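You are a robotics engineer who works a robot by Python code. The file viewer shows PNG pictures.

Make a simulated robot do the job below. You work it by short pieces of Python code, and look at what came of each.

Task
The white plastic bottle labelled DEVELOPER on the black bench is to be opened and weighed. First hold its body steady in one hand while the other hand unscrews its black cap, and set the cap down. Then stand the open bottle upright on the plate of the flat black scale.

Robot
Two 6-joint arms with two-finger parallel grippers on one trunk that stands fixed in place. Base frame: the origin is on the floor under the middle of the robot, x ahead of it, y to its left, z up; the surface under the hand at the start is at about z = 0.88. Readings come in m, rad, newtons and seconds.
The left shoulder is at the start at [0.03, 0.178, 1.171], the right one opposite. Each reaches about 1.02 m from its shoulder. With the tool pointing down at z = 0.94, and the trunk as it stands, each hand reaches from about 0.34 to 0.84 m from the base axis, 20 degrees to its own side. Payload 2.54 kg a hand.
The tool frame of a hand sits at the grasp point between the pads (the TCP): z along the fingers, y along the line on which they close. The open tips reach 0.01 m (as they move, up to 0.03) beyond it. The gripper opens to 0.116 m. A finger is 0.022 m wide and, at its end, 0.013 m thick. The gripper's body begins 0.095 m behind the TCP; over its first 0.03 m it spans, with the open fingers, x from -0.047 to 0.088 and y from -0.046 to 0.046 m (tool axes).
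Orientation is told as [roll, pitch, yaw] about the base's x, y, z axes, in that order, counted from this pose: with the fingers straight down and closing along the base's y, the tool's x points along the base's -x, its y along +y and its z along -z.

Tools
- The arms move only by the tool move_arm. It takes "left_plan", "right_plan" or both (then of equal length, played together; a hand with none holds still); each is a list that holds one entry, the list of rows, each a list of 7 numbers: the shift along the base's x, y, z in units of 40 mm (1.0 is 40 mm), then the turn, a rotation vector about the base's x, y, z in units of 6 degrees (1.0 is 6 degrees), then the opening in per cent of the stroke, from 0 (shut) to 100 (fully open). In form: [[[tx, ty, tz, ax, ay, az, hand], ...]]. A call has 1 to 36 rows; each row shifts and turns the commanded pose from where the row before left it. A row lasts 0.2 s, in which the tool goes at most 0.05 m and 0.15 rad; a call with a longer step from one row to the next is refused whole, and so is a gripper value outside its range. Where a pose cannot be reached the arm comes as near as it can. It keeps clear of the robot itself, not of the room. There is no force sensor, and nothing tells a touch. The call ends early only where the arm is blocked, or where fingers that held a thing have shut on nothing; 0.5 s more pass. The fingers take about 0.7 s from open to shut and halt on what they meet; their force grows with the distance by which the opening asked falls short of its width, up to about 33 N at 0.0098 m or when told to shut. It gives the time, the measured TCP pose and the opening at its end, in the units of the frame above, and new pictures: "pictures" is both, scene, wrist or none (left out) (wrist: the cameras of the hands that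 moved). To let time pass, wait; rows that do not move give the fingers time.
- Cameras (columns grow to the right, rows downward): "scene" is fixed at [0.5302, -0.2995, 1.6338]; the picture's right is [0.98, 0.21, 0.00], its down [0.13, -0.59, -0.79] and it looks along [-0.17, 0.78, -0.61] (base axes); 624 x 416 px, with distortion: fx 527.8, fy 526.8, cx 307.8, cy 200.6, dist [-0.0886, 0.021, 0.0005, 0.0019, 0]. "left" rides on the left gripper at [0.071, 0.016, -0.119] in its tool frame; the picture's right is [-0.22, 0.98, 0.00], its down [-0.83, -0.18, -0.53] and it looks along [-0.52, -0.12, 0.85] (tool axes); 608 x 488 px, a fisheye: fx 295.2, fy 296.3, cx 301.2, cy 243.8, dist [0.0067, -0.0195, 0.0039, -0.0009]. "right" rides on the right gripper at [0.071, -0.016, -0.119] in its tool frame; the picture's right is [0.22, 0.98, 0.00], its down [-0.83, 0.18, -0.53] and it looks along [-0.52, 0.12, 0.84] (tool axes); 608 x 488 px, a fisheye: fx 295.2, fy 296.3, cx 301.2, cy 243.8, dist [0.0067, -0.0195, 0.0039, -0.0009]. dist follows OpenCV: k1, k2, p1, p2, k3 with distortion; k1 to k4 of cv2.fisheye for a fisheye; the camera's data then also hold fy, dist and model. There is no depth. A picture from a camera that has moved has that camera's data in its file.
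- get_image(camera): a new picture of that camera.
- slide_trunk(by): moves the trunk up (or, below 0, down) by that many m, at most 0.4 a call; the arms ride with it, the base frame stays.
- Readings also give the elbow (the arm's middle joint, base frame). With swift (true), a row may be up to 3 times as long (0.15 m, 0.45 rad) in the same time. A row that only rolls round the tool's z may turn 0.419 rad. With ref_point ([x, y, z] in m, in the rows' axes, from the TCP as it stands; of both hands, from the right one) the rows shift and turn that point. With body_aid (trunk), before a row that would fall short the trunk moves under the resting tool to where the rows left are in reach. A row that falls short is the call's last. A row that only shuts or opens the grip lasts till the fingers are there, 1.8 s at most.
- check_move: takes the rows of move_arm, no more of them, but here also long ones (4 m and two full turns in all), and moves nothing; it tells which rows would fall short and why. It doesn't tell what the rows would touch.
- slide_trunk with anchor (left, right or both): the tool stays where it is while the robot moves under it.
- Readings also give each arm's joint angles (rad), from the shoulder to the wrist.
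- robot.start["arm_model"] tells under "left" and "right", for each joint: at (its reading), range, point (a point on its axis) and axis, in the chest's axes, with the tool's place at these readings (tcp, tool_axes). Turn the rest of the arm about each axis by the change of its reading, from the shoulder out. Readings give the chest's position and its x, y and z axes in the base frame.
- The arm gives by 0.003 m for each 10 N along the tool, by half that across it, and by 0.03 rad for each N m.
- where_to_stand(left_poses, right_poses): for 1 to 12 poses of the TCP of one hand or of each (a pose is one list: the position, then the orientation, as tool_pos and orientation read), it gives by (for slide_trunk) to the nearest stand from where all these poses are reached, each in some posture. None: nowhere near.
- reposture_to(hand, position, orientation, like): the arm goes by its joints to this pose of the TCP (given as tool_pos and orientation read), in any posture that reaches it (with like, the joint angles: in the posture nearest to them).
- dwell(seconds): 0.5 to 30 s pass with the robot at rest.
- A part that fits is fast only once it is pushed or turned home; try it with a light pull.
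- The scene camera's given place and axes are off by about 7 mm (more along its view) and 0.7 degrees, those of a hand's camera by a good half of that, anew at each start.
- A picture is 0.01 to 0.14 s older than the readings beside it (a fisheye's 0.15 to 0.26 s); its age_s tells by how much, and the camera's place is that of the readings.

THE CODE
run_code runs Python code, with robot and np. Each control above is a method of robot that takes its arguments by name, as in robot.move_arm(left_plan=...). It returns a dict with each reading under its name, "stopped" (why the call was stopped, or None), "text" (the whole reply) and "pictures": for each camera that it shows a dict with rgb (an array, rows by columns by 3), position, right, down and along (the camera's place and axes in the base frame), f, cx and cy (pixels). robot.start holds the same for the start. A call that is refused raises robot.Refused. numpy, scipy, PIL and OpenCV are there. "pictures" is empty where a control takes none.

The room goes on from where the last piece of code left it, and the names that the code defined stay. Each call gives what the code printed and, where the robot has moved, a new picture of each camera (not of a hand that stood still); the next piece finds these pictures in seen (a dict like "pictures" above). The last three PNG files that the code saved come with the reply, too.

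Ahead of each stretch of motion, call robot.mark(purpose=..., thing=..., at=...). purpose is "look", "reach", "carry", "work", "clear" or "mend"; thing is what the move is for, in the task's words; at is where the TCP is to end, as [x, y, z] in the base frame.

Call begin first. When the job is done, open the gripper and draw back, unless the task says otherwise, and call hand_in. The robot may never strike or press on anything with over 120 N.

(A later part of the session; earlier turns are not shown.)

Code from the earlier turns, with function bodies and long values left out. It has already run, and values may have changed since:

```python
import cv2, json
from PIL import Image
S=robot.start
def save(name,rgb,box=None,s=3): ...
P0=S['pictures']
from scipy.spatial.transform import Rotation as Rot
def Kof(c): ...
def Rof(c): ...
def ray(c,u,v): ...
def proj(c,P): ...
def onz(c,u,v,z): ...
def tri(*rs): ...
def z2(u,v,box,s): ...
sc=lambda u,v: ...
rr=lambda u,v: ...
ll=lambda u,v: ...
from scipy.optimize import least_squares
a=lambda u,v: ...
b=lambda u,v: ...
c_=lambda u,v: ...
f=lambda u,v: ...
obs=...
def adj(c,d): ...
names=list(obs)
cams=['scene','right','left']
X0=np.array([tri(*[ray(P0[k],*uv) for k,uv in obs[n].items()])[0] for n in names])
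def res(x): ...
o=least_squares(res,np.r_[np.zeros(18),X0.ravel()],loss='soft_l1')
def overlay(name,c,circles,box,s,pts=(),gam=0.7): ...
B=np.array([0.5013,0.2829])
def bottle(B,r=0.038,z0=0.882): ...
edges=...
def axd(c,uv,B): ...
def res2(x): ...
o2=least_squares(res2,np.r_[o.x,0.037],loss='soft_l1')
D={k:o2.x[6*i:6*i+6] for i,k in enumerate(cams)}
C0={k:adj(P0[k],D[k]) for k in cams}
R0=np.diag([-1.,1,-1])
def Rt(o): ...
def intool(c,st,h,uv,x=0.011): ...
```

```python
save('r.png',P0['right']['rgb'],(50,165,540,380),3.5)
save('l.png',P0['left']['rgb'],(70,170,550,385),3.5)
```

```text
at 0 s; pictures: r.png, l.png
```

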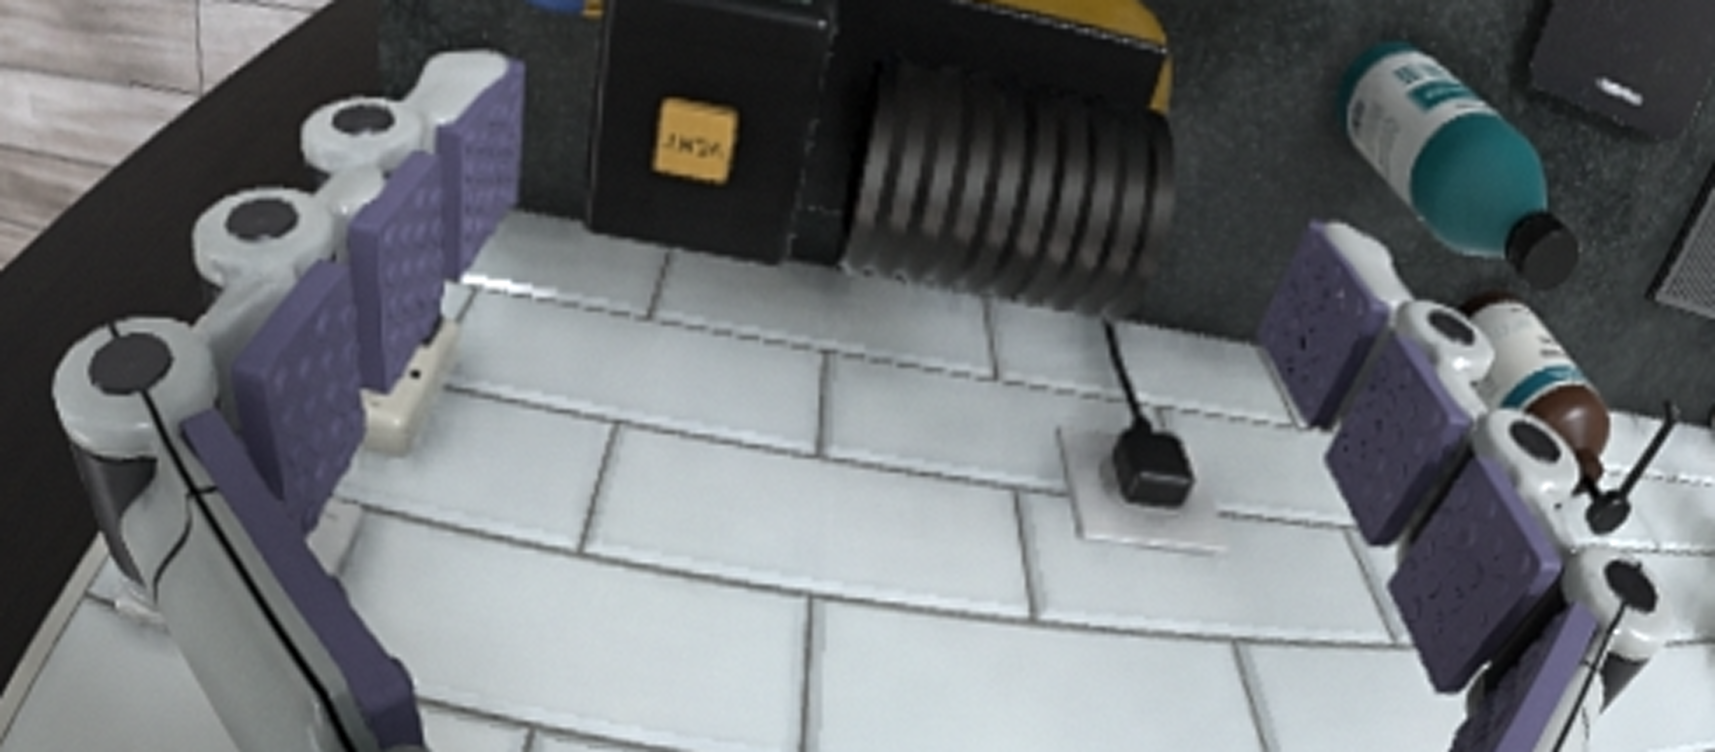

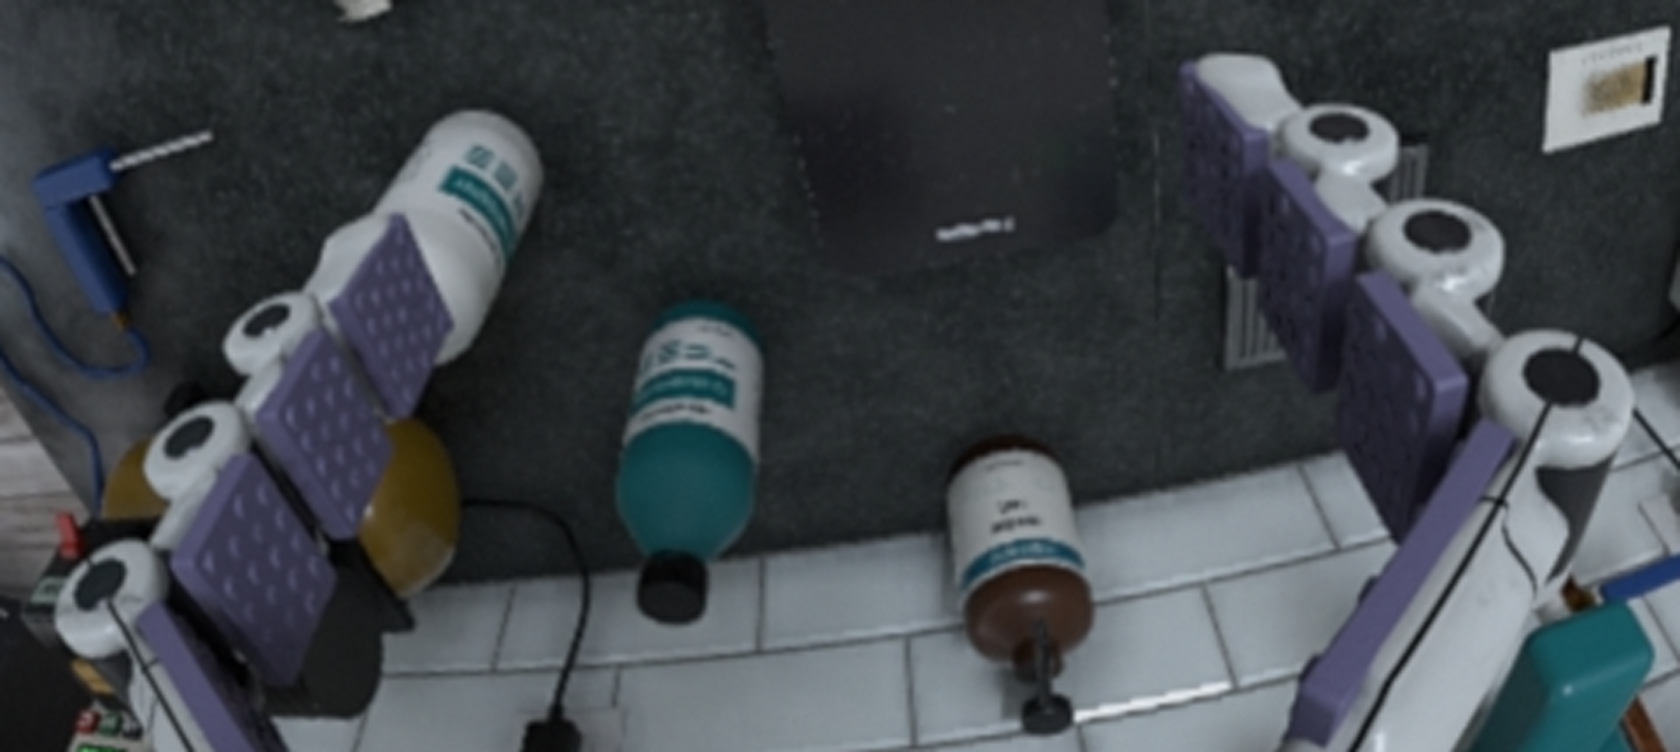

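```python
fr=lambda u,v:z2(u,v,(50,165),3.5); fl=lambda u,v:z2(u,v,(70,170),3.5)
fo={'right':[(fr(364,119),fr(1451,327)),(fr(262,218),fr(1534,441)),(fr(131,363),fr(1631,586)),(fr(523,62),fr(1311,223)),(fr(519,203),fr(1258,338))],
    'left':[(fl(266,322),fl(1339,128)),(fl(187,438),fl(1437,231)),(fl(100,582),fl(1561,376)),(fl(403,214),fl(1180,65)),(fl(454,327),fl(1182,205))]}
G0=np.array([[.012,.074,-.008],[.012,.074,-.033],[.012,.074,-.058],[.011,.058,.012],[-.011,.058,.012]])
def res3(x):
    G=x[-15:].reshape(5,3); x=x[:-15]; r=list(res2(x)); D={k:x[6*i:6*i+6] for i,k in enumerate(cams)}
    for h in fo:
        c=adj(P0[h],D[h]); R=Rt(S[h+'_orientation']); p=np.array(S[h+'_tool_pos'])
        for g,(m,pl) in zip(G,fo[h]):
            r+=list((proj(c,p+R@(g*[1,-1,1]))[0]-m)/.8)+list((proj(c,p+R@g)[0]-pl)/.8)
    r+=[(G[3,0]+G[4,0])/.0003,(G[3,1]-G[4,1])/.0003,(G[3,2]-G[4,2])/.0003,(G[3,1]-.058)/.0007]
    return np.array(r)
o3=least_squares(res3,np.r_[o2.x,G0.ravel()],loss='soft_l1')
D={k:o3.x[6*i:6*i+6] for i,k in enumerate(cams)}; C0={k:adj(P0[k],D[k]) for k in cams}
print(D,o3.x[-16],o3.x[-15:].reshape(5,3),res3(o3.x)[-44:].round(1),sep='\n')
for n,p in zip(names,o3.x[18:-16].reshape(-1,3)): print(n,p)
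def Rhp(head,pitch):  # heading of the fingers, pitch below horizontal (deg)
    return Rot.from_euler('xyz',[0,-(90-pitch),head],degrees=True).as_matrix()@R0
def eul(R): return Rot.from_matrix(R@R0.T).as_euler('xyz')
def row(p0,Ra,p1,Rb,g): return [*((np.array(p1)-p0)/.04),*(np.degrees(Rot.from_matrix(Rb@Ra.T).as_rotvec())/6),g]
B=o3.x[18:20].copy()
pL=np.array(S['left_tool_pos']);RL=Rt(S['left_orientation'])
for head,pitch in [(-45,30),(-30,30),(-15,30),(-30,25),(-30,35)]:
    R=Rhp(head,pitch); g=np.r_[B,0.955]; pre=g-0.11*R[:,2]
    R2=Rhp(head+15,pitch); s=np.array([0.51,0.537,0.975])
    rows=[row(pL,RL,pre,R,100),row(pre,R,g,R,100),row(g,R,s,R2,100),row(s,R2,s-0.11*R2[:,2],R2,100)]
    print(head,pitch,robot.check_move(left_plan=[rows])['text'])
```

```text
{'scene': array([ 0.001 ,  0.0069,  0.005 , -0.0051,  0.0165, -0.0006]), 'right': array([-0.0065,  0.0038, -0.0019,  0.0058,  0.0052,  0.0042]), 'left': array([ 0.0032, -0.0008, -0.0035, -0.0086,  0.001 , -0.0078])}
0.03645601751722894
[[ 0.0118  0.0706 -0.0187]
 [ 0.0118  0.0714 -0.0426]
 [ 0.0118  0.0719 -0.0666]
 [ 0.011   0.058   0.007 ]
 [-0.011   0.0579  0.007 ]]
[-0.1 -0.   0.1  0.5 -0.  -0.   0.3  0.3 -0.1 -0.4 -0.4 -0.2  0.9  0.3
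  0.2 -0.2 -0.4 -0.1 -0.5  0.5  0.1 -0.3 -0.2 -0.1  0.3 -0.2 -0.  -0.1
 -0.3  0.6 -0.2  0.1 -0.4 -0.1 -0.1  0.3  0.4  0.4  0.6 -1.6  0.   0.4
  0.   0. ]
cap [0.5053 0.2755 1.082 ]
T [0.4155 0.4847 0.8992]
disp [0.4162 0.5396 0.8974]
logo [0.5925 0.541  0.8971]
btip [0.3821 0.4143 0.8821]
bris [0.3819 0.2451 0.8817]
teal [0.6523 0.3695 1.0775]
pump [0.8019 0.5393 1.077 ]
gun [0.4389 0.1177 0.8946]
card [0.5464 0.9253 0.8786]
plug [0.8283 0.2286 1.0507]
bowl [0.3785 0.7558 0.9306]
-45 30 left hand would fall short: row 2, 3 (row 2: joint 3 at its end (1 is at the shoulder); short by 0.083 m and 0.0 rad; another posture of the arm reaches the last pose; with body_aid the robot looks for a place from which the rows are in reach)
-30 30 left hand would fall short: row 1, 2, 3 (row 1: joint 3 at its end (1 is at the shoulder); short by 0.024 m and 0.087 rad; another posture of the arm reaches the last pose; with body_aid the robot looks for a place from which the rows are in reach)
-15 30 left hand would fall short: row 1, 2, 3 (row 1: joint 3 at its end (1 is at the shoulder); short by 0.041 m and 0.14 rad; another posture of the arm reaches the last pose; with body_aid the robot looks for a place from which the rows are in reach)
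-30 25 left hand would fall short: row 1, 2, 3 (row 1: joint 3 at its end (1 is at the shoulder); short by 0.041 m and 0.157 rad; another posture of the arm reaches the last pose; with body_aid the robot looks for a place from which the rows are in reach)
-30 35 left hand would fall short: row 1, 2, 3 (row 1: joint 3 at its end (1 is at the shoulder); short by 0.007 m and 0.035 rad; another posture of the arm reaches the last pose; with body_aid the robot looks for a place from which the rows are in reach)
at 0 s; pictures: scene
```

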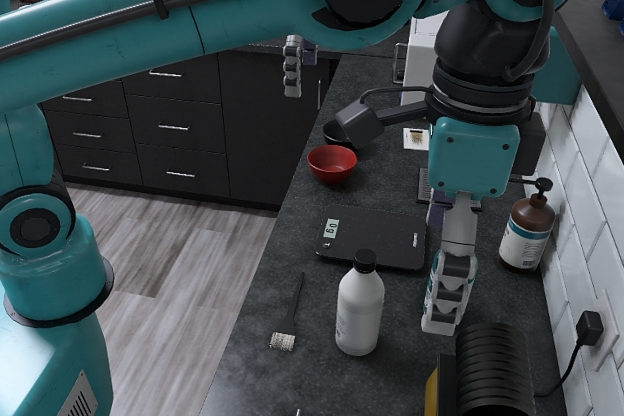

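```python
def ease(n,acc=.25):
    t=(np.arange(n*20)+.5)/(n*20); v=np.minimum(1,np.minimum(t,1-t)/acc); v=v*v*(3-2*v); s=np.cumsum(v); return (s/s[-1])[19::20]
def rows_from(p0,Ra,poses):
    out=[]
    for p,R,g in poses:
        out.append([float(k) for k in row(p0,Ra,p,R,g)]); p0,Ra=np.array(p),R
    return out
def line(p0,Ra,p1,Rb,g0,g1,n,acc=.25):
    rv=Rot.from_matrix(Rb@Ra.T).as_rotvec()
    return [(p0+(np.array(p1)-p0)*s,Rot.from_rotvec(rv*s).as_matrix()@Ra,g0+(g1-g0)*s) for s in ease(n,acc)]
def Ryaw(y): return Rt([0,0,np.radians(y)])
pR=np.array(S['right_tool_pos']);RR=Rt(S['right_orientation'])
for head,pitch in [(-62,22),(-65,22),(-68,22)]:
    R=Rhp(head,pitch); R1=Rhp(-58,pitch); g=np.r_[B,0.965]; pre=g-0.11*R1[:,2]
    R2=Rhp(-35,pitch); s=np.array([0.51,0.54,0.982])
    rows=[row(pL,RL,pre,R1,100),row(pre,R1,g,R,100),row(g,R,g+[0,0,.04],R,100),row(g+[0,0,.04],R,s,R2,100),row(s,R2,s-0.12*R2[:,2],R2,100)]
    print(head,pitch,robot.check_move(left_plan=[rows])['text'])
R=Rhp(-64,22)
hv=np.r_[B,1.16]; cg=np.r_[B,1.092]
L=[row(pL,RL,pre,R1,100),row(pre,R1,g,R,100)]+[[0,0,0,0,0,0,63]]*5
Rr=[row(pR,RR,hv,Ryaw(-120),55),row(hv,Ryaw(-120),cg,Ryaw(-120),55)]+[[0,0,0,0,0,110/6,29]]*3+[[0,0,1.2,0,0,0,29],[0,-3.5,0,0,0,-20,29]]
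print(robot.check_move(left_plan=[L],right_plan=[Rr])['text'])
```

```text
-62 22 every row is in reach
-65 22 every row is in reach
-68 22 every row is in reach
every row is in reach
at 0 s; pictures: scene
```

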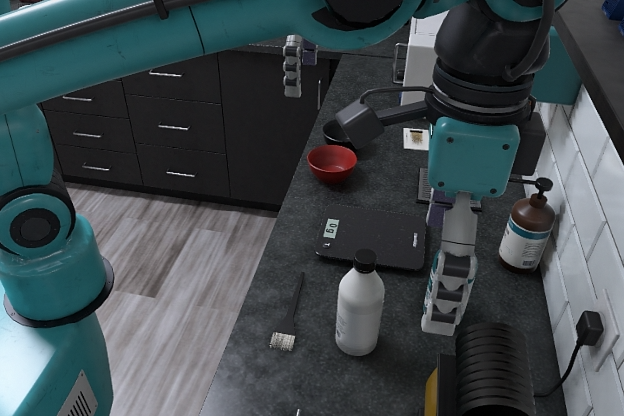

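```python
cmd={'left':(pL,RL,100.),'right':(pR,RR,100.)}
def go(left=None,right=None,pictures='none',check=True,**kw):
    global last
    args={}
    for h,ps in (('left',left),('right',right)):
        if ps is not None: args[h+'_plan']=[rows_from(cmd[h][0],cmd[h][1],ps)]
    if check:
        t=robot.check_move(**args)['text']
        if 'every row is in reach' not in t: print(t); raise RuntimeError(t)
    last=robot.move_arm(pictures=pictures,**args,**kw)
    print(last['text'],'\nstopped:',last['stopped'])
    for h,ps in (('left',left),('right',right)):
        if ps is not None: cmd[h]=(np.array(ps[-1][0]),ps[-1][1],ps[-1][2])
    for h in cmd: print(h,'err',np.array(last[h+'_tool_pos'])-cmd[h][0],Rot.from_matrix(Rt(last[h+'_orientation'])@cmd[h][1].T).as_rotvec())
    return last
RG=Rhp(-63,22); g=np.r_[B,0.965]; pre=g-0.10*RG[:,2]; hv=np.r_[B,1.15]
robot.mark(purpose='reach',thing='white DEVELOPER bottle',at=[float(k) for k in g])
r=go(left=line(pL,RL,pre,RG,100,100,20),right=line(pR,RR,hv,Ryaw(-120),100,48,20))
```

```text
time: 5.5
left_tool_pos: [0.4629, 0.3555, 1.0064]
left_orientation: [-0.007, -1.183, -1.088]
left_grip_width: 0.1162
left_joint angles: [0.859, 0.866, 0.0, 2.733, 1.157, 1.923, -1.723]
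left_elbow: [0.2095, 0.3811, 1.4003]
right_tool_pos: [0.5028, 0.2741, 1.1517]
right_orientation: [0.001, -0.005, -2.096]
right_grip_width: 0.0552
right_joint angles: [-0.763, 0.698, 0.0, 1.702, -0.003, 1.573, 2.861]
right_elbow: [0.195, -0.0226, 1.4436]
left joints allow a turn about the tool's z of: [1.222, -4.712]
right joints allow a turn about the tool's z of: [0.0, -5.76]
trunk travel left (down, up): [-0.219, 0.321]
chest position: [0.003, 0.0025, 1.1703]
chest axes: [[1.0, 0.0, -0.0026], [0.0, 1.0, -0.0023], [0.0026, 0.0023, 1.0]] 
stopped: None
left err [-0.0003 -0.0026  0.0039] [0.0022 0.0041 0.0051]
right err [-0.0025 -0.0014  0.0017] [-0.0048  0.0016 -0.0016]
at 6 s; pictures: scene, right, left
```

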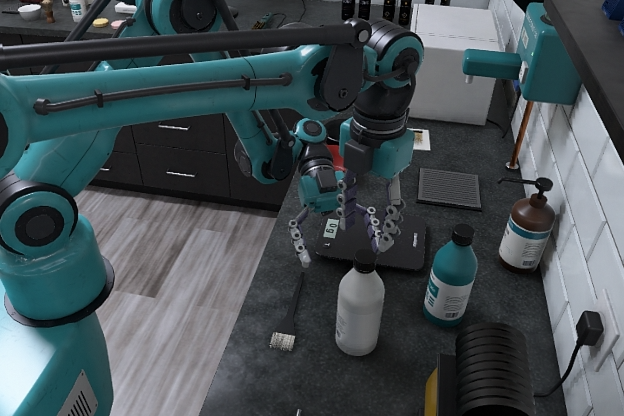

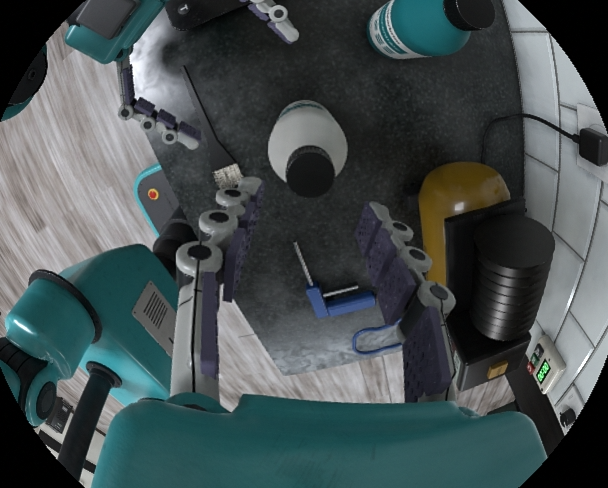

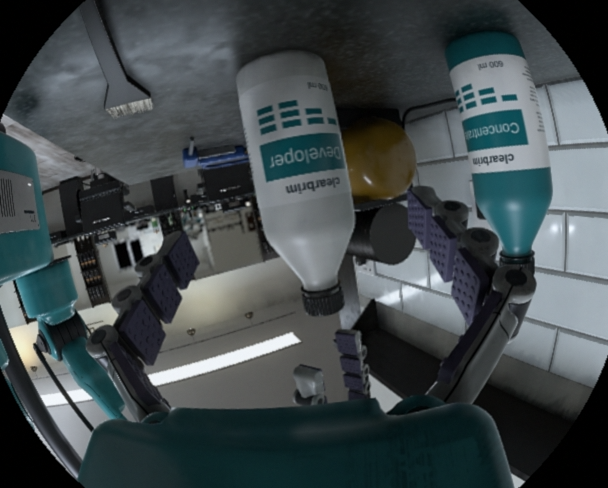

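```python
P1=dict(seen); S1=dict(last); C1={k:adj(P1[k],D[k]) for k in cams}
def bottle(B,r=0.0365,z0=0.88): return [(*B,z0+.003,r),(*B,z0+.06,r),(*B,z0+.125,r),(*B,z0+.184,.017),(*B,z0+.202,.017)]
overlay('r.png',C1['right'],bottle(B),(170,80,470,330),4)
overlay('l.png',C1['left'],bottle(B),(200,40,420,410),3.5)
overlay('l2.png',C1['left'],[],(270,250,380,400),8,gam=.5)
for k in ('left','right'): print(P1[k]['position'],np.array(S1[k+'_tool_pos'])+Rt(S1[k+'_orientation'])@[.071,.016*(1 if k=='left' else -1),-.119])
```

```text
[0.4148 0.4861 0.985 ] [0.4142 0.4846 0.9856]
[0.525  0.3436 1.2691] [0.5247 0.3441 1.2703]
at 6 s; pictures: r.png, l.png, l2.png
```

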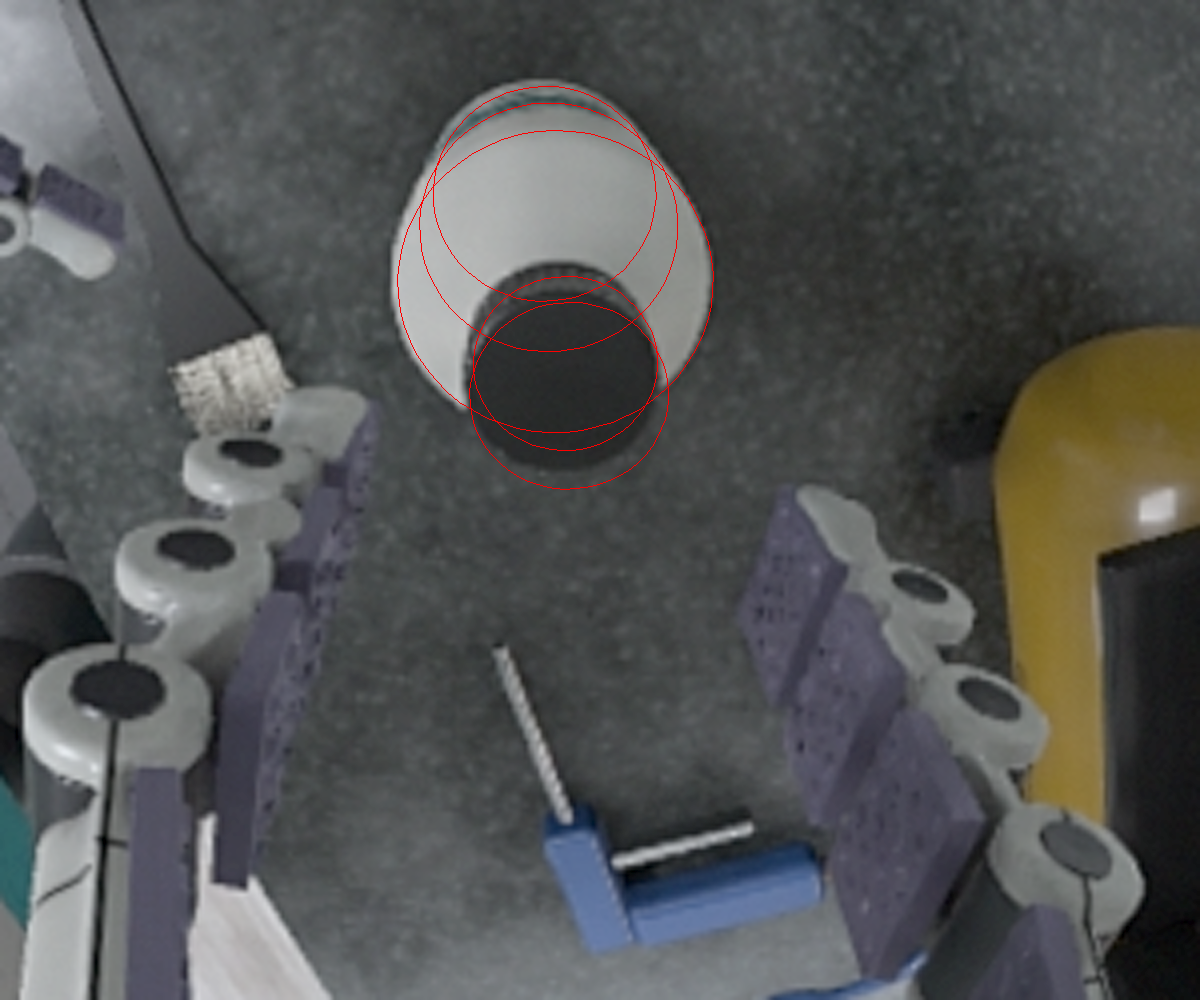

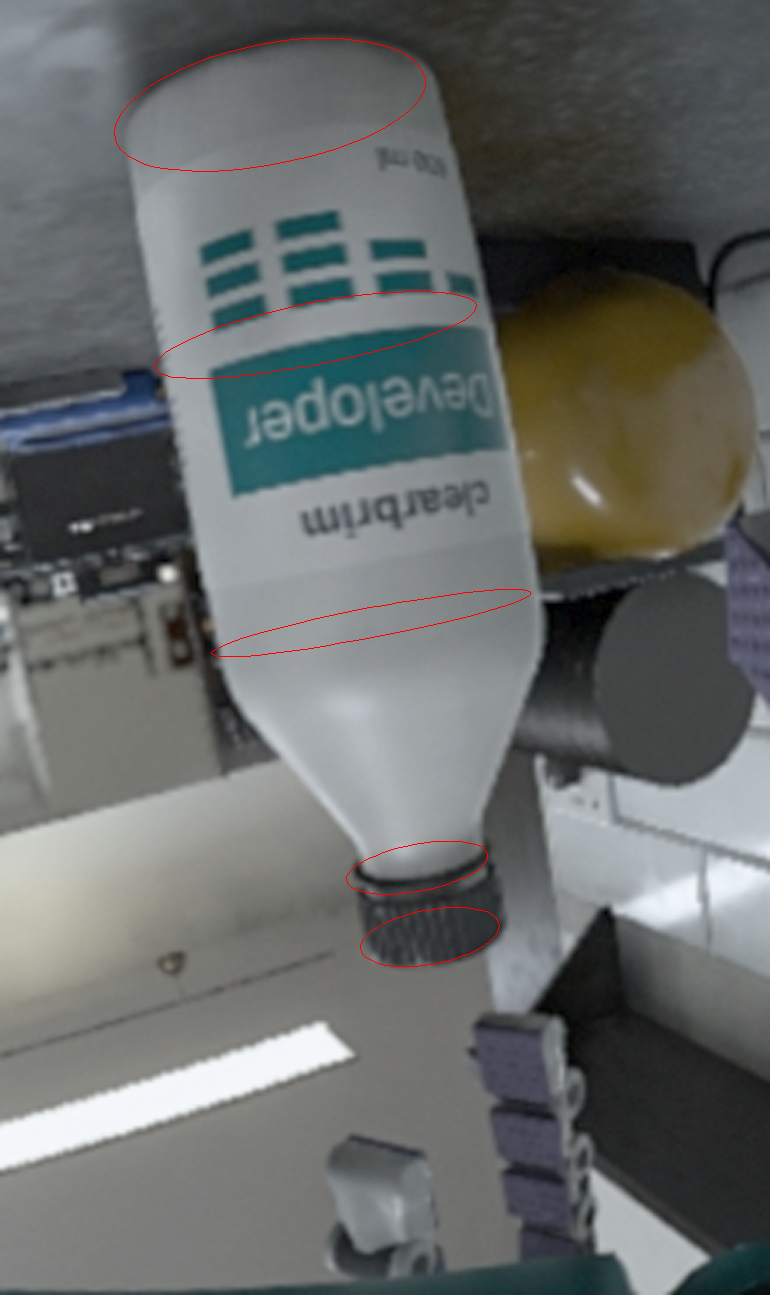

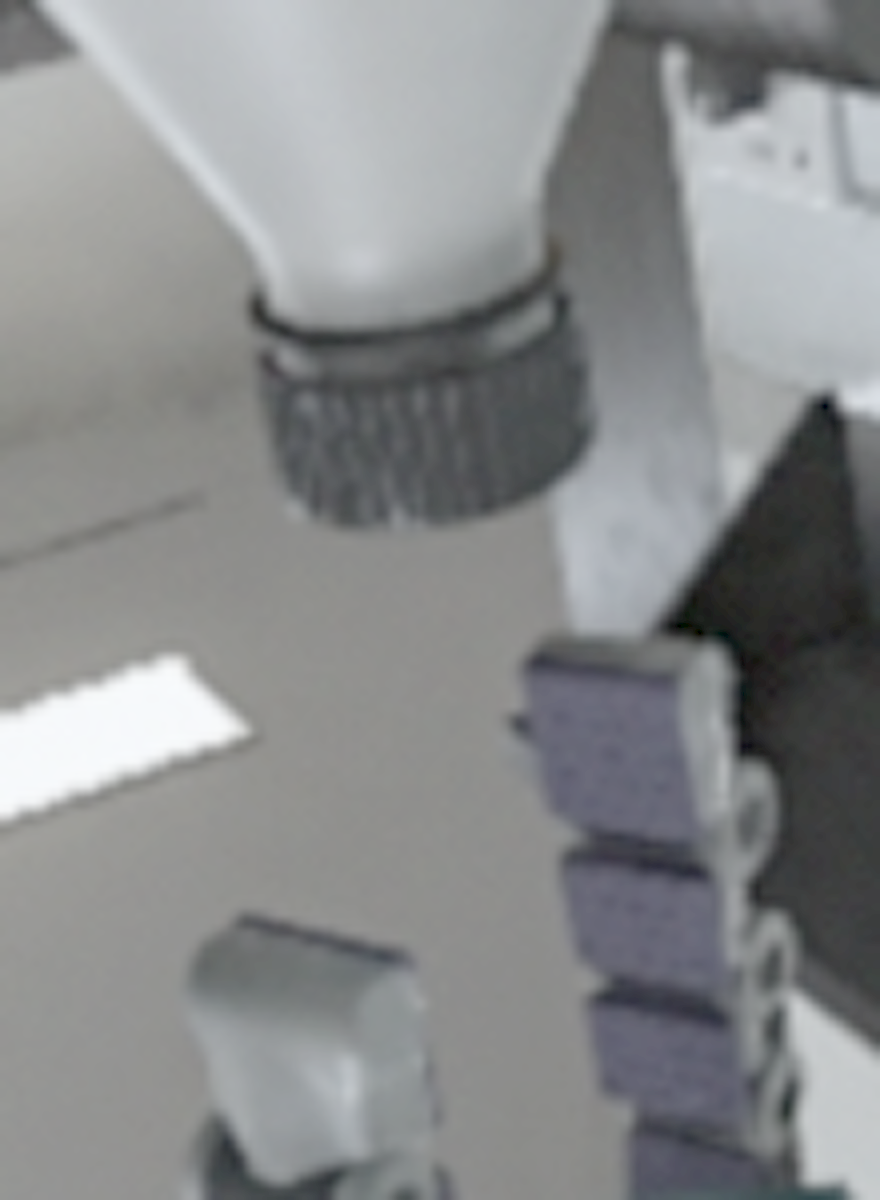

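```python
r1=lambda u,v:z2(u,v,(170,80),4); l1=lambda u,v:z2(u,v,(200,40),3.5); l2=lambda u,v:z2(u,v,(270,250),8)
ed=[('left',l1(*p)) for p in [(140,230),(190,510),(215,625),(470,225),(520,470),(540,600)]]+[('right',r1(*p)) for p in [(418,190),(397,245),(662,150),(703,220)]]
capl=[l2(262,420),l2(587,360)]
capr=[r1(*p) for p in [(463,385),(562,470),(659,380),(490,445),(635,440),(560,289)]]
def rf(x):
    Bx=x[:2]; r=[(axd(C1[k],uv,Bx)-x[2]) for k,uv in ed]+[axd(C1['left'],uv,Bx)-x[3] for uv in capl]
    r+=[np.linalg.norm(onz(C1['right'],*uv,x[4])[:2]-Bx)-x[3] for uv in capr]
    r+=[.4*(np.linalg.norm(onz(C1['left'],*uv,x[4])[:2]-Bx)-x[3]) for uv in [l2(440,526),l2(520,505),l2(340,525)]]
    return np.array(r)*1000
oo=least_squares(rf,[*B,.0365,.017,1.082]); print(oo.x,rf(oo.x).round(1))
def zat(c,uv,B,r):
    o,d=ray(c,*uv); w=o[:2]-B; A=d[:2]@d[:2]; b_=w@d[:2]; t=(-b_-np.sqrt(b_*b_-A*(w@w-r*r)))/A; return (o+d*t)[2]
for nm,uv,r_ in [('cap top',l2(440,526),.0165),('cap bottom',l2(420,380),.0165),('ring',l2(410,335),.0165),('base',l1(265,43),.034)]: print(nm,zat(C1['left'],uv,oo.x[:2],r_))
for p,x in [((250,453),.0118),((920,583),.0118),((196,550),.0118),((990,698),.0118),((380,403),.011),((782,487),.011),((738,610),-.011)]: print(intool(C1['right'],S1,'right',r1(*p),x))
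print('right fingertip from left cam', tri(ray(C1['left'],*l2(528,668)),ray(C1['right'],*r1(782,487))), tri(ray(C1['left'],*l2(676,676)),ray(C1['right'],*r1(782,487))))
print('gun tip',onz(C1['right'],*r1(500,648),.892),'tank',onz(C1['right'],*r1(1000,600),.94))
```

```text
[0.5058 0.2787 0.036  0.0168 1.0815] [-0.5 -0.1 -0.4  0.8  0.8  0.2  0.1 -0.8  1.3 -1.3  0.4  0.2  0.7  0.
 -0.9  1.  -0.3 -0.9 -0.1 -0.1 -0.3]
cap top 1.0814647192490465
cap bottom 1.065897412942854
ring 1.0611860581673143
base 0.8832265262661281
[ 0.0118 -0.0408  0.0025]
[0.0118 0.0419 0.0035]
[ 0.0118 -0.0412 -0.0222]
[ 0.0118  0.0424 -0.022 ]
[ 0.011  -0.0282  0.0279]
[0.011  0.0284 0.0274]
[-0.011   0.0292  0.0308]
right fingertip from left cam (array([0.5266, 0.2636, 1.1189]), [0.0073, 0.0073]) (array([0.5338, 0.2693, 1.1233]), [0.001, 0.001])
gun tip [0.4386 0.1203 0.892 ] tank [0.6173 0.1139 0.94  ]
at 6 s; pictures: none, as the robot has not moved
```

```python
B=oo.x[:2].copy()
eL=np.array(last['left_tool_pos'])-cmd['left'][0]
g=np.r_[B,0.966]; gc=g-eL
robot.mark(purpose='reach',thing='body of the white DEVELOPER bottle',at=[float(k) for k in g])
ps=line(cmd['left'][0],RG,gc,RG,100,85,8,.35)+[(gc,RG,68),(gc,RG,50)]
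r=go(left=ps)
```

```text
time: 8.5
left_tool_pos: [0.5055, 0.28, 0.9653]
left_orientation: [0.005, -1.191, -1.106]
left_grip_width: 0.0689
left_joint angles: [0.686, 0.958, 0.0, 2.869, 1.182, 1.77, -1.656]
left_elbow: [0.2531, 0.3606, 1.377]
right_tool_pos: [0.503, 0.2742, 1.1519]
right_orientation: [0.002, -0.007, -2.096]
right_grip_width: 0.0552
right_joint angles: [-0.764, 0.698, 0.0, 1.7, -0.003, 1.573, 2.861]
right_elbow: [0.195, -0.0226, 1.4436]
left joints allow a turn about the tool's z of: [1.222, -4.538]
trunk travel left (down, up): [-0.219, 0.321]
chest position: [0.0032, 0.0022, 1.1703]
chest axes: [[1.0, -0.0001, -0.0027], [0.0, 1.0, -0.0021], [0.0027, 0.0021, 1.0]] 
stopped: None
left err [-0.0006 -0.0013  0.0032] [-0.0029 -0.0035 -0.0018]
right err [-0.0023 -0.0013  0.0019] [-0.0071  0.0018 -0.0016]
at 8 s; pictures: scene, left
```

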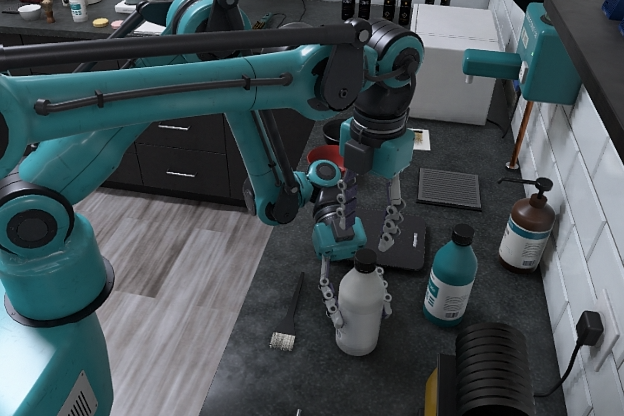

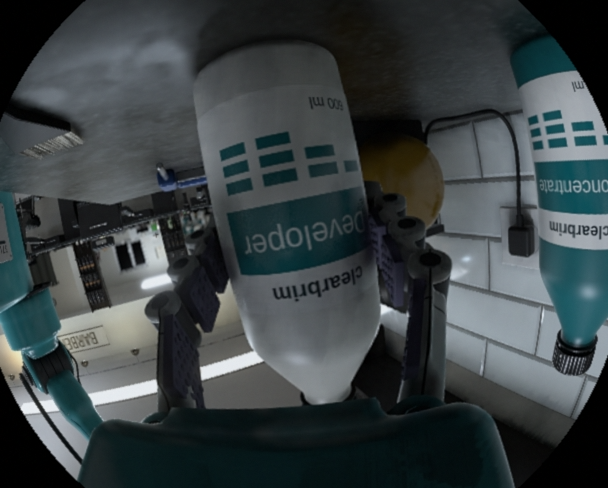

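```python
P2=dict(seen); S2=dict(last)
im=robot.get_image(camera='right'); P2['right']=im['pictures']['right']; C2={k:adj(P2[k],D[k]) for k in cams}
def bottle(B,r=0.036,z0=0.88): return [(*B,z0+.003,r),(*B,z0+.125,r),(*B,z0+.2015,.0168)]
overlay('r.png',C2['right'],bottle(B),(220,70,400,230),6)
overlay('r0.png',C1['right'],bottle(B),(220,70,400,230),6)
overlay('s.png',C2['scene'],bottle(B),(290,190,420,370),6)
```

```text
at 8 s; pictures: r.png, r0.png, s.png
```

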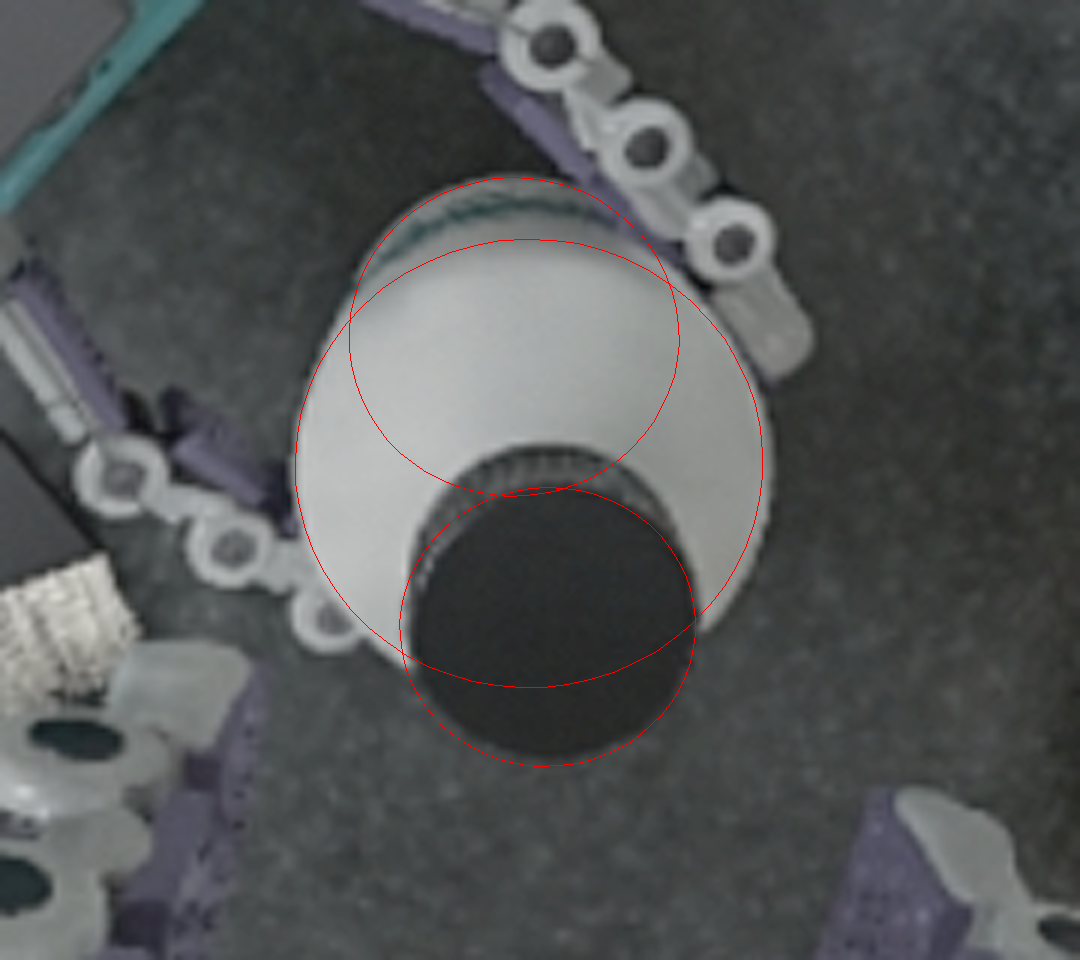

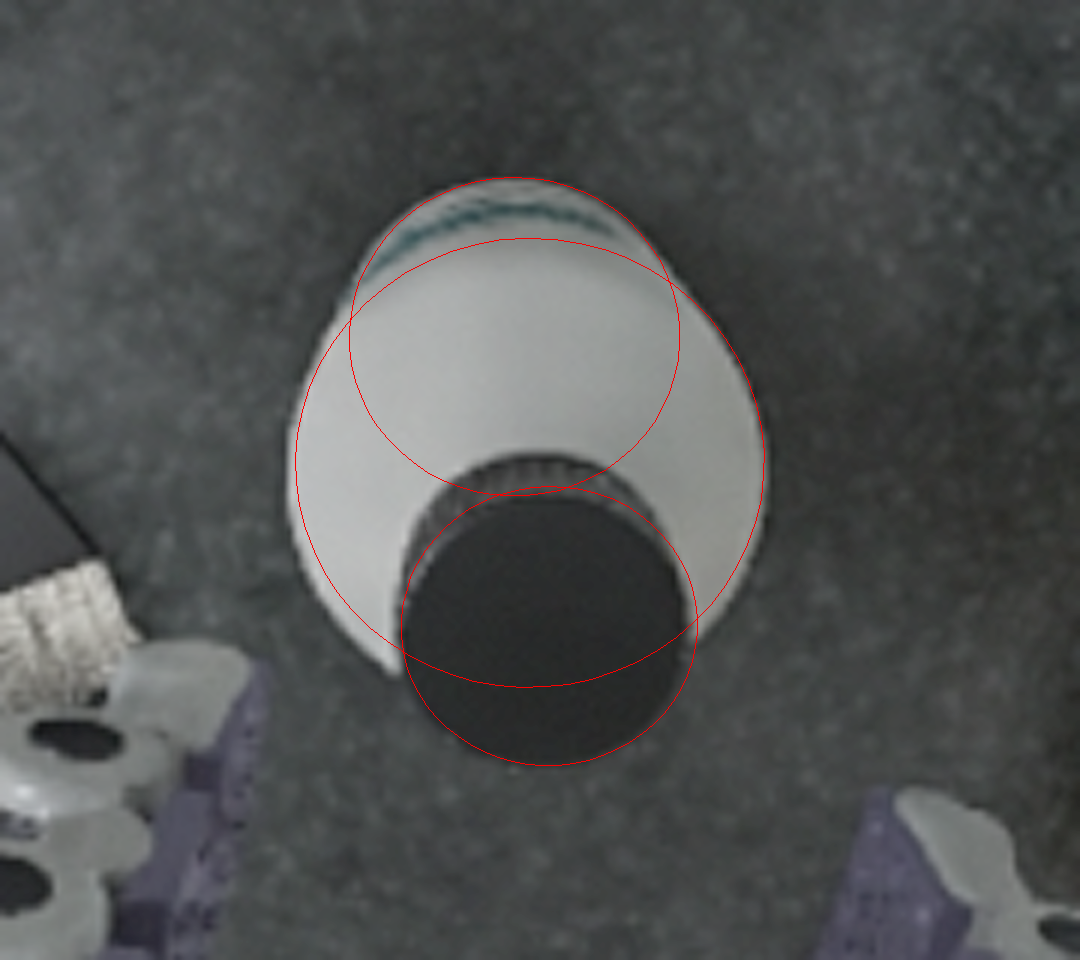

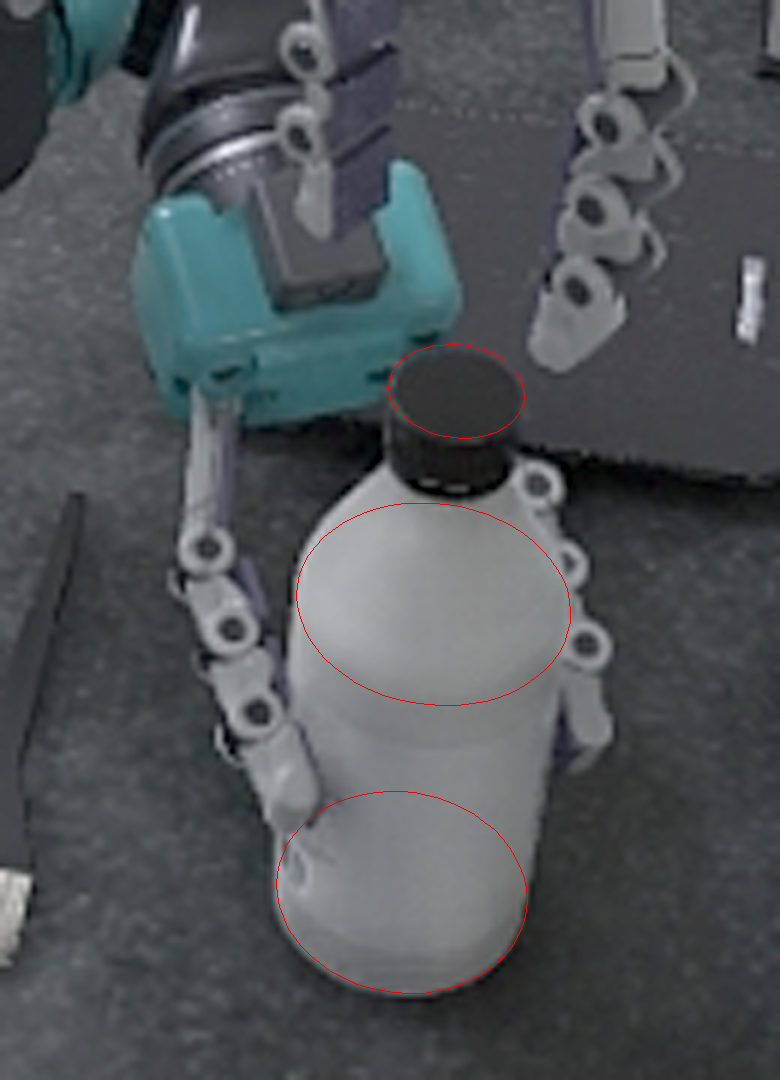

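```python
B=np.array([0.5063,0.279])
eR=np.array(last['right_tool_pos'])-cmd['right'][0]
cg=np.r_[B,1.094]; cgc=cg-eR
robot.mark(purpose='reach',thing='black cap',at=[float(k) for k in cg])
Ry=Ryaw(-120)
ps=line(cmd['right'][0],Ry,cgc,Ry,48,44,6,.35)+[(cgc,Ry,31),(cgc,Ry,16)]
r=go(right=ps)
```

```text
time: 11.3
left_tool_pos: [0.5056, 0.2804, 0.9653]
left_orientation: [0.002, -1.188, -1.103]
left_grip_width: 0.0689
left_joint angles: [0.686, 0.956, 0.0, 2.869, 1.18, 1.77, -1.656]
left_elbow: [0.2507, 0.3619, 1.3766]
right_tool_pos: [0.5081, 0.2787, 1.0956]
right_orientation: [0.005, -0.006, -2.097]
right_grip_width: 0.0328
right_joint angles: [-0.768, 0.752, 0.0, 1.838, -0.007, 1.569, 2.864]
right_elbow: [0.2005, -0.0084, 1.4269]
right joints allow a turn about the tool's z of: [0.0, -5.76]
trunk travel left (down, up): [-0.219, 0.321]
chest position: [0.0035, 0.0025, 1.1703]
chest axes: [[1.0, 0.0, -0.003], [0.0, 1.0, -0.0023], [0.003, 0.0023, 1.0]] 
stopped: None
left err [-0.0005 -0.0009  0.0032] [-0.0007 -0.0012 -0.0016]
right err [-0.0005 -0.0016  0.0035] [-0.0077 -0.0013 -0.0026]
at 11 s; pictures: scene, right
```

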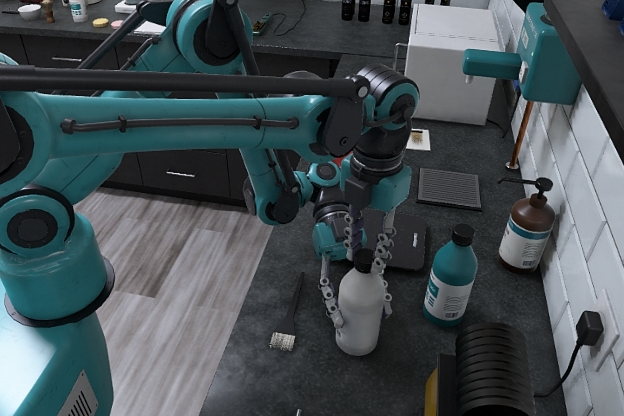

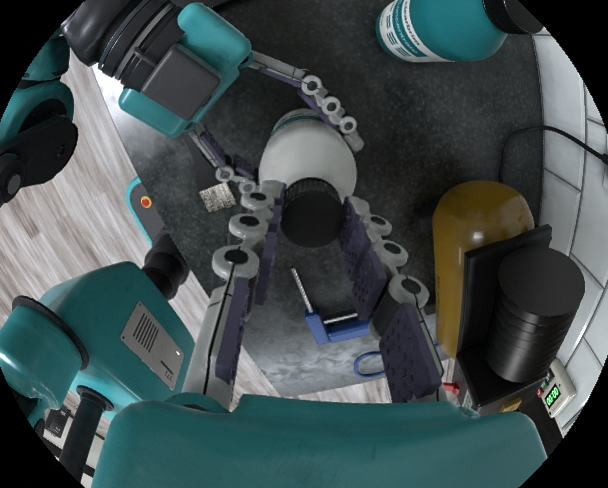

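```python
P3=dict(seen); S3=dict(last); P3['left']=robot.get_image(camera='left')['pictures']['left']; C3={k:adj(P3[k],D[k]) for k in cams}
t=np.array(S3['right_tool_pos'])
overlay('r.png',C3['right'],[(*t[:2],1.0815,.0166),(*t[:2],1.066,.0166)],(220,140,400,290),6,gam=.55)
overlay('s.png',C3['scene'],[],(320,210,410,310),9,gam=.55)
overlay('l.png',C3['left'],[],(250,330,420,430),6,gam=.55)
```

```text
at 11 s; pictures: r.png, s.png, l.png
```

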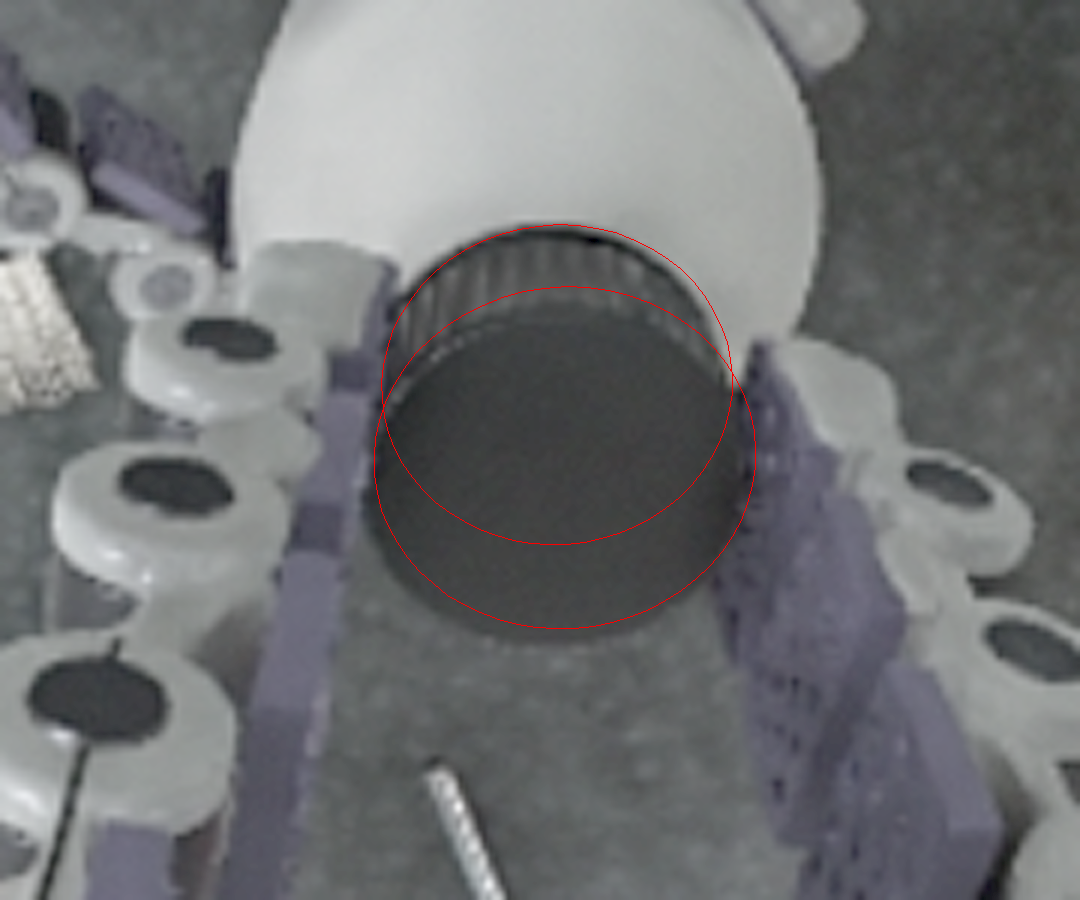

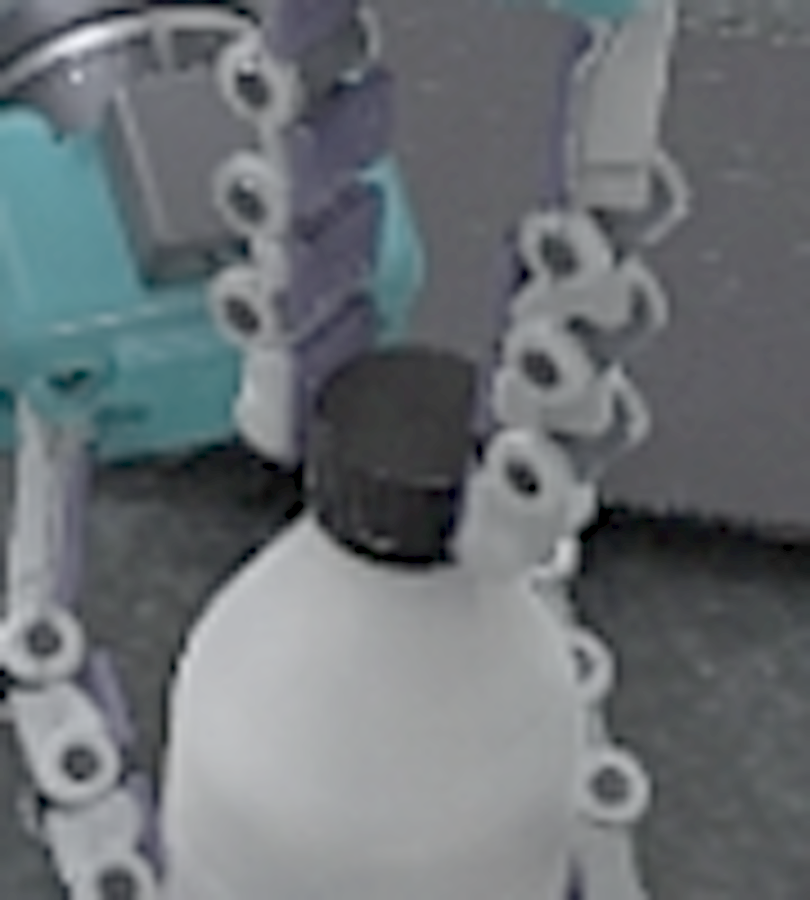

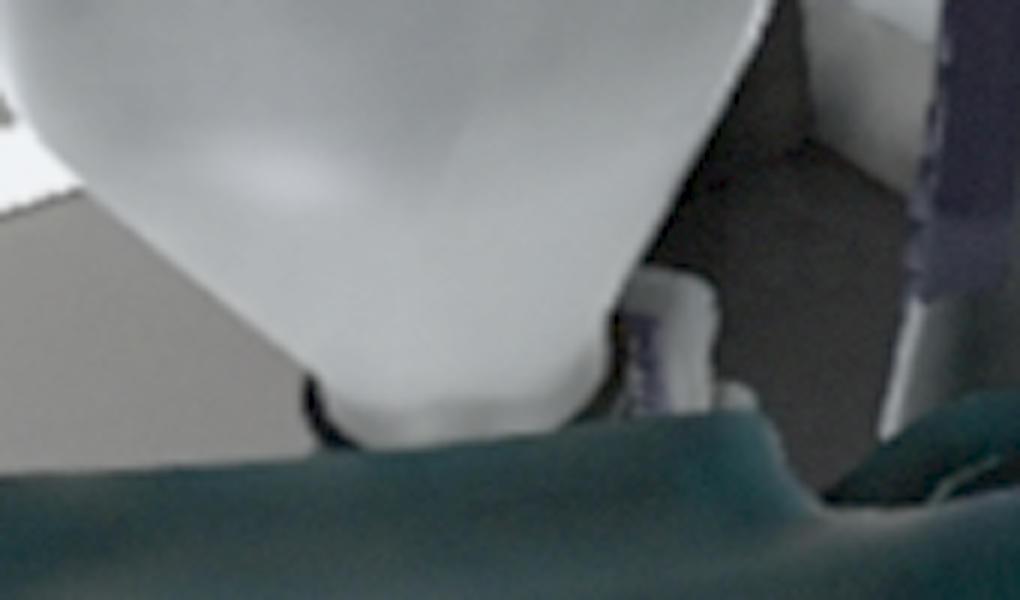

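```python
p0=cmd['right'][0].copy()
off=-0.001*Ryaw(-120)[:,0]; ctr=p0+off
def turn(y0,y1,n,rise,acc=.15):
    out=[]
    for s in ease(n,acc):
        a_=(y1-y0)*s
        out.append((ctr-Rot.from_euler('z',a_,degrees=True).apply(off)+[0,0,rise*s],Ryaw(y0+a_),16))
    return out
robot.mark(purpose='work',thing='black cap',at=[float(B[0]),float(B[1]),1.098])
try:
    r=go(right=turn(-120,205,27,0.003))
except robot.Refused as e:
    print('refused',e)
```

```text
time: 17.0
left_tool_pos: [0.5056, 0.2803, 0.9653]
left_orientation: [0.006, -1.188, -1.108]
left_grip_width: 0.0689
left_joint angles: [0.686, 0.956, 0.0, 2.869, 1.178, 1.766, -1.658]
left_elbow: [0.2507, 0.3619, 1.3766]
right_tool_pos: [0.5078, 0.2788, 1.0979]
right_orientation: [0.006, -0.002, -2.707]
right_grip_width: 0.0328
right_joint angles: [-0.764, 0.752, 0.0, 1.829, -0.003, 1.571, -2.812]
right_elbow: [0.2056, -0.0088, 1.4296]
right joints allow a turn about the tool's z of: [5.76, -0.175]
trunk travel left (down, up): [-0.219, 0.321]
chest position: [0.0031, 0.0025, 1.1703]
chest axes: [[1.0, 0.0, -0.0026], [0.0, 1.0, -0.0023], [0.0026, 0.0023, 1.0]] 
stopped: None
left err [-0.0005 -0.001   0.0032] [-0.     -0.0025 -0.0029]
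right err [-0.0012 -0.001   0.0028] [-0.0063 -0.0007 -0.0017]
at 17 s; pictures: scene, right
```

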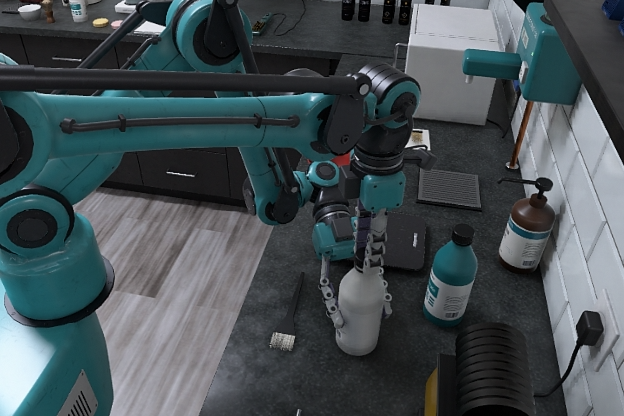

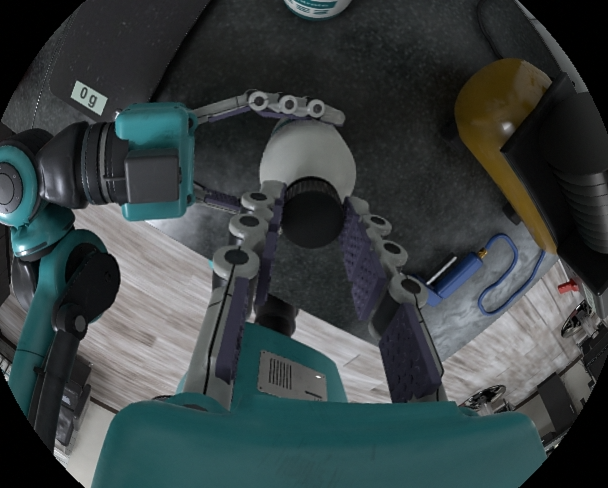

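```python
P4=dict(seen); S4=dict(last); P4['left']=robot.get_image(camera='left')['pictures']['left']; C4={k:adj(P4[k],D[k]) for k in cams}
overlay('r.png',C4['right'],[],(220,140,400,290),6,gam=.55)
overlay('s.png',C4['scene'],[],(320,210,410,310),9,gam=.55)
Image.fromarray(cv2.resize(np.hstack([P3['left']['rgb'][20:420,160:440],P4['left']['rgb'][20:420,160:440]]),None,fx=2.5,fy=2.5,interpolation=cv2.INTER_CUBIC)).save('l.png')
```

```text
at 17 s; pictures: r.png, s.png, l.png
```

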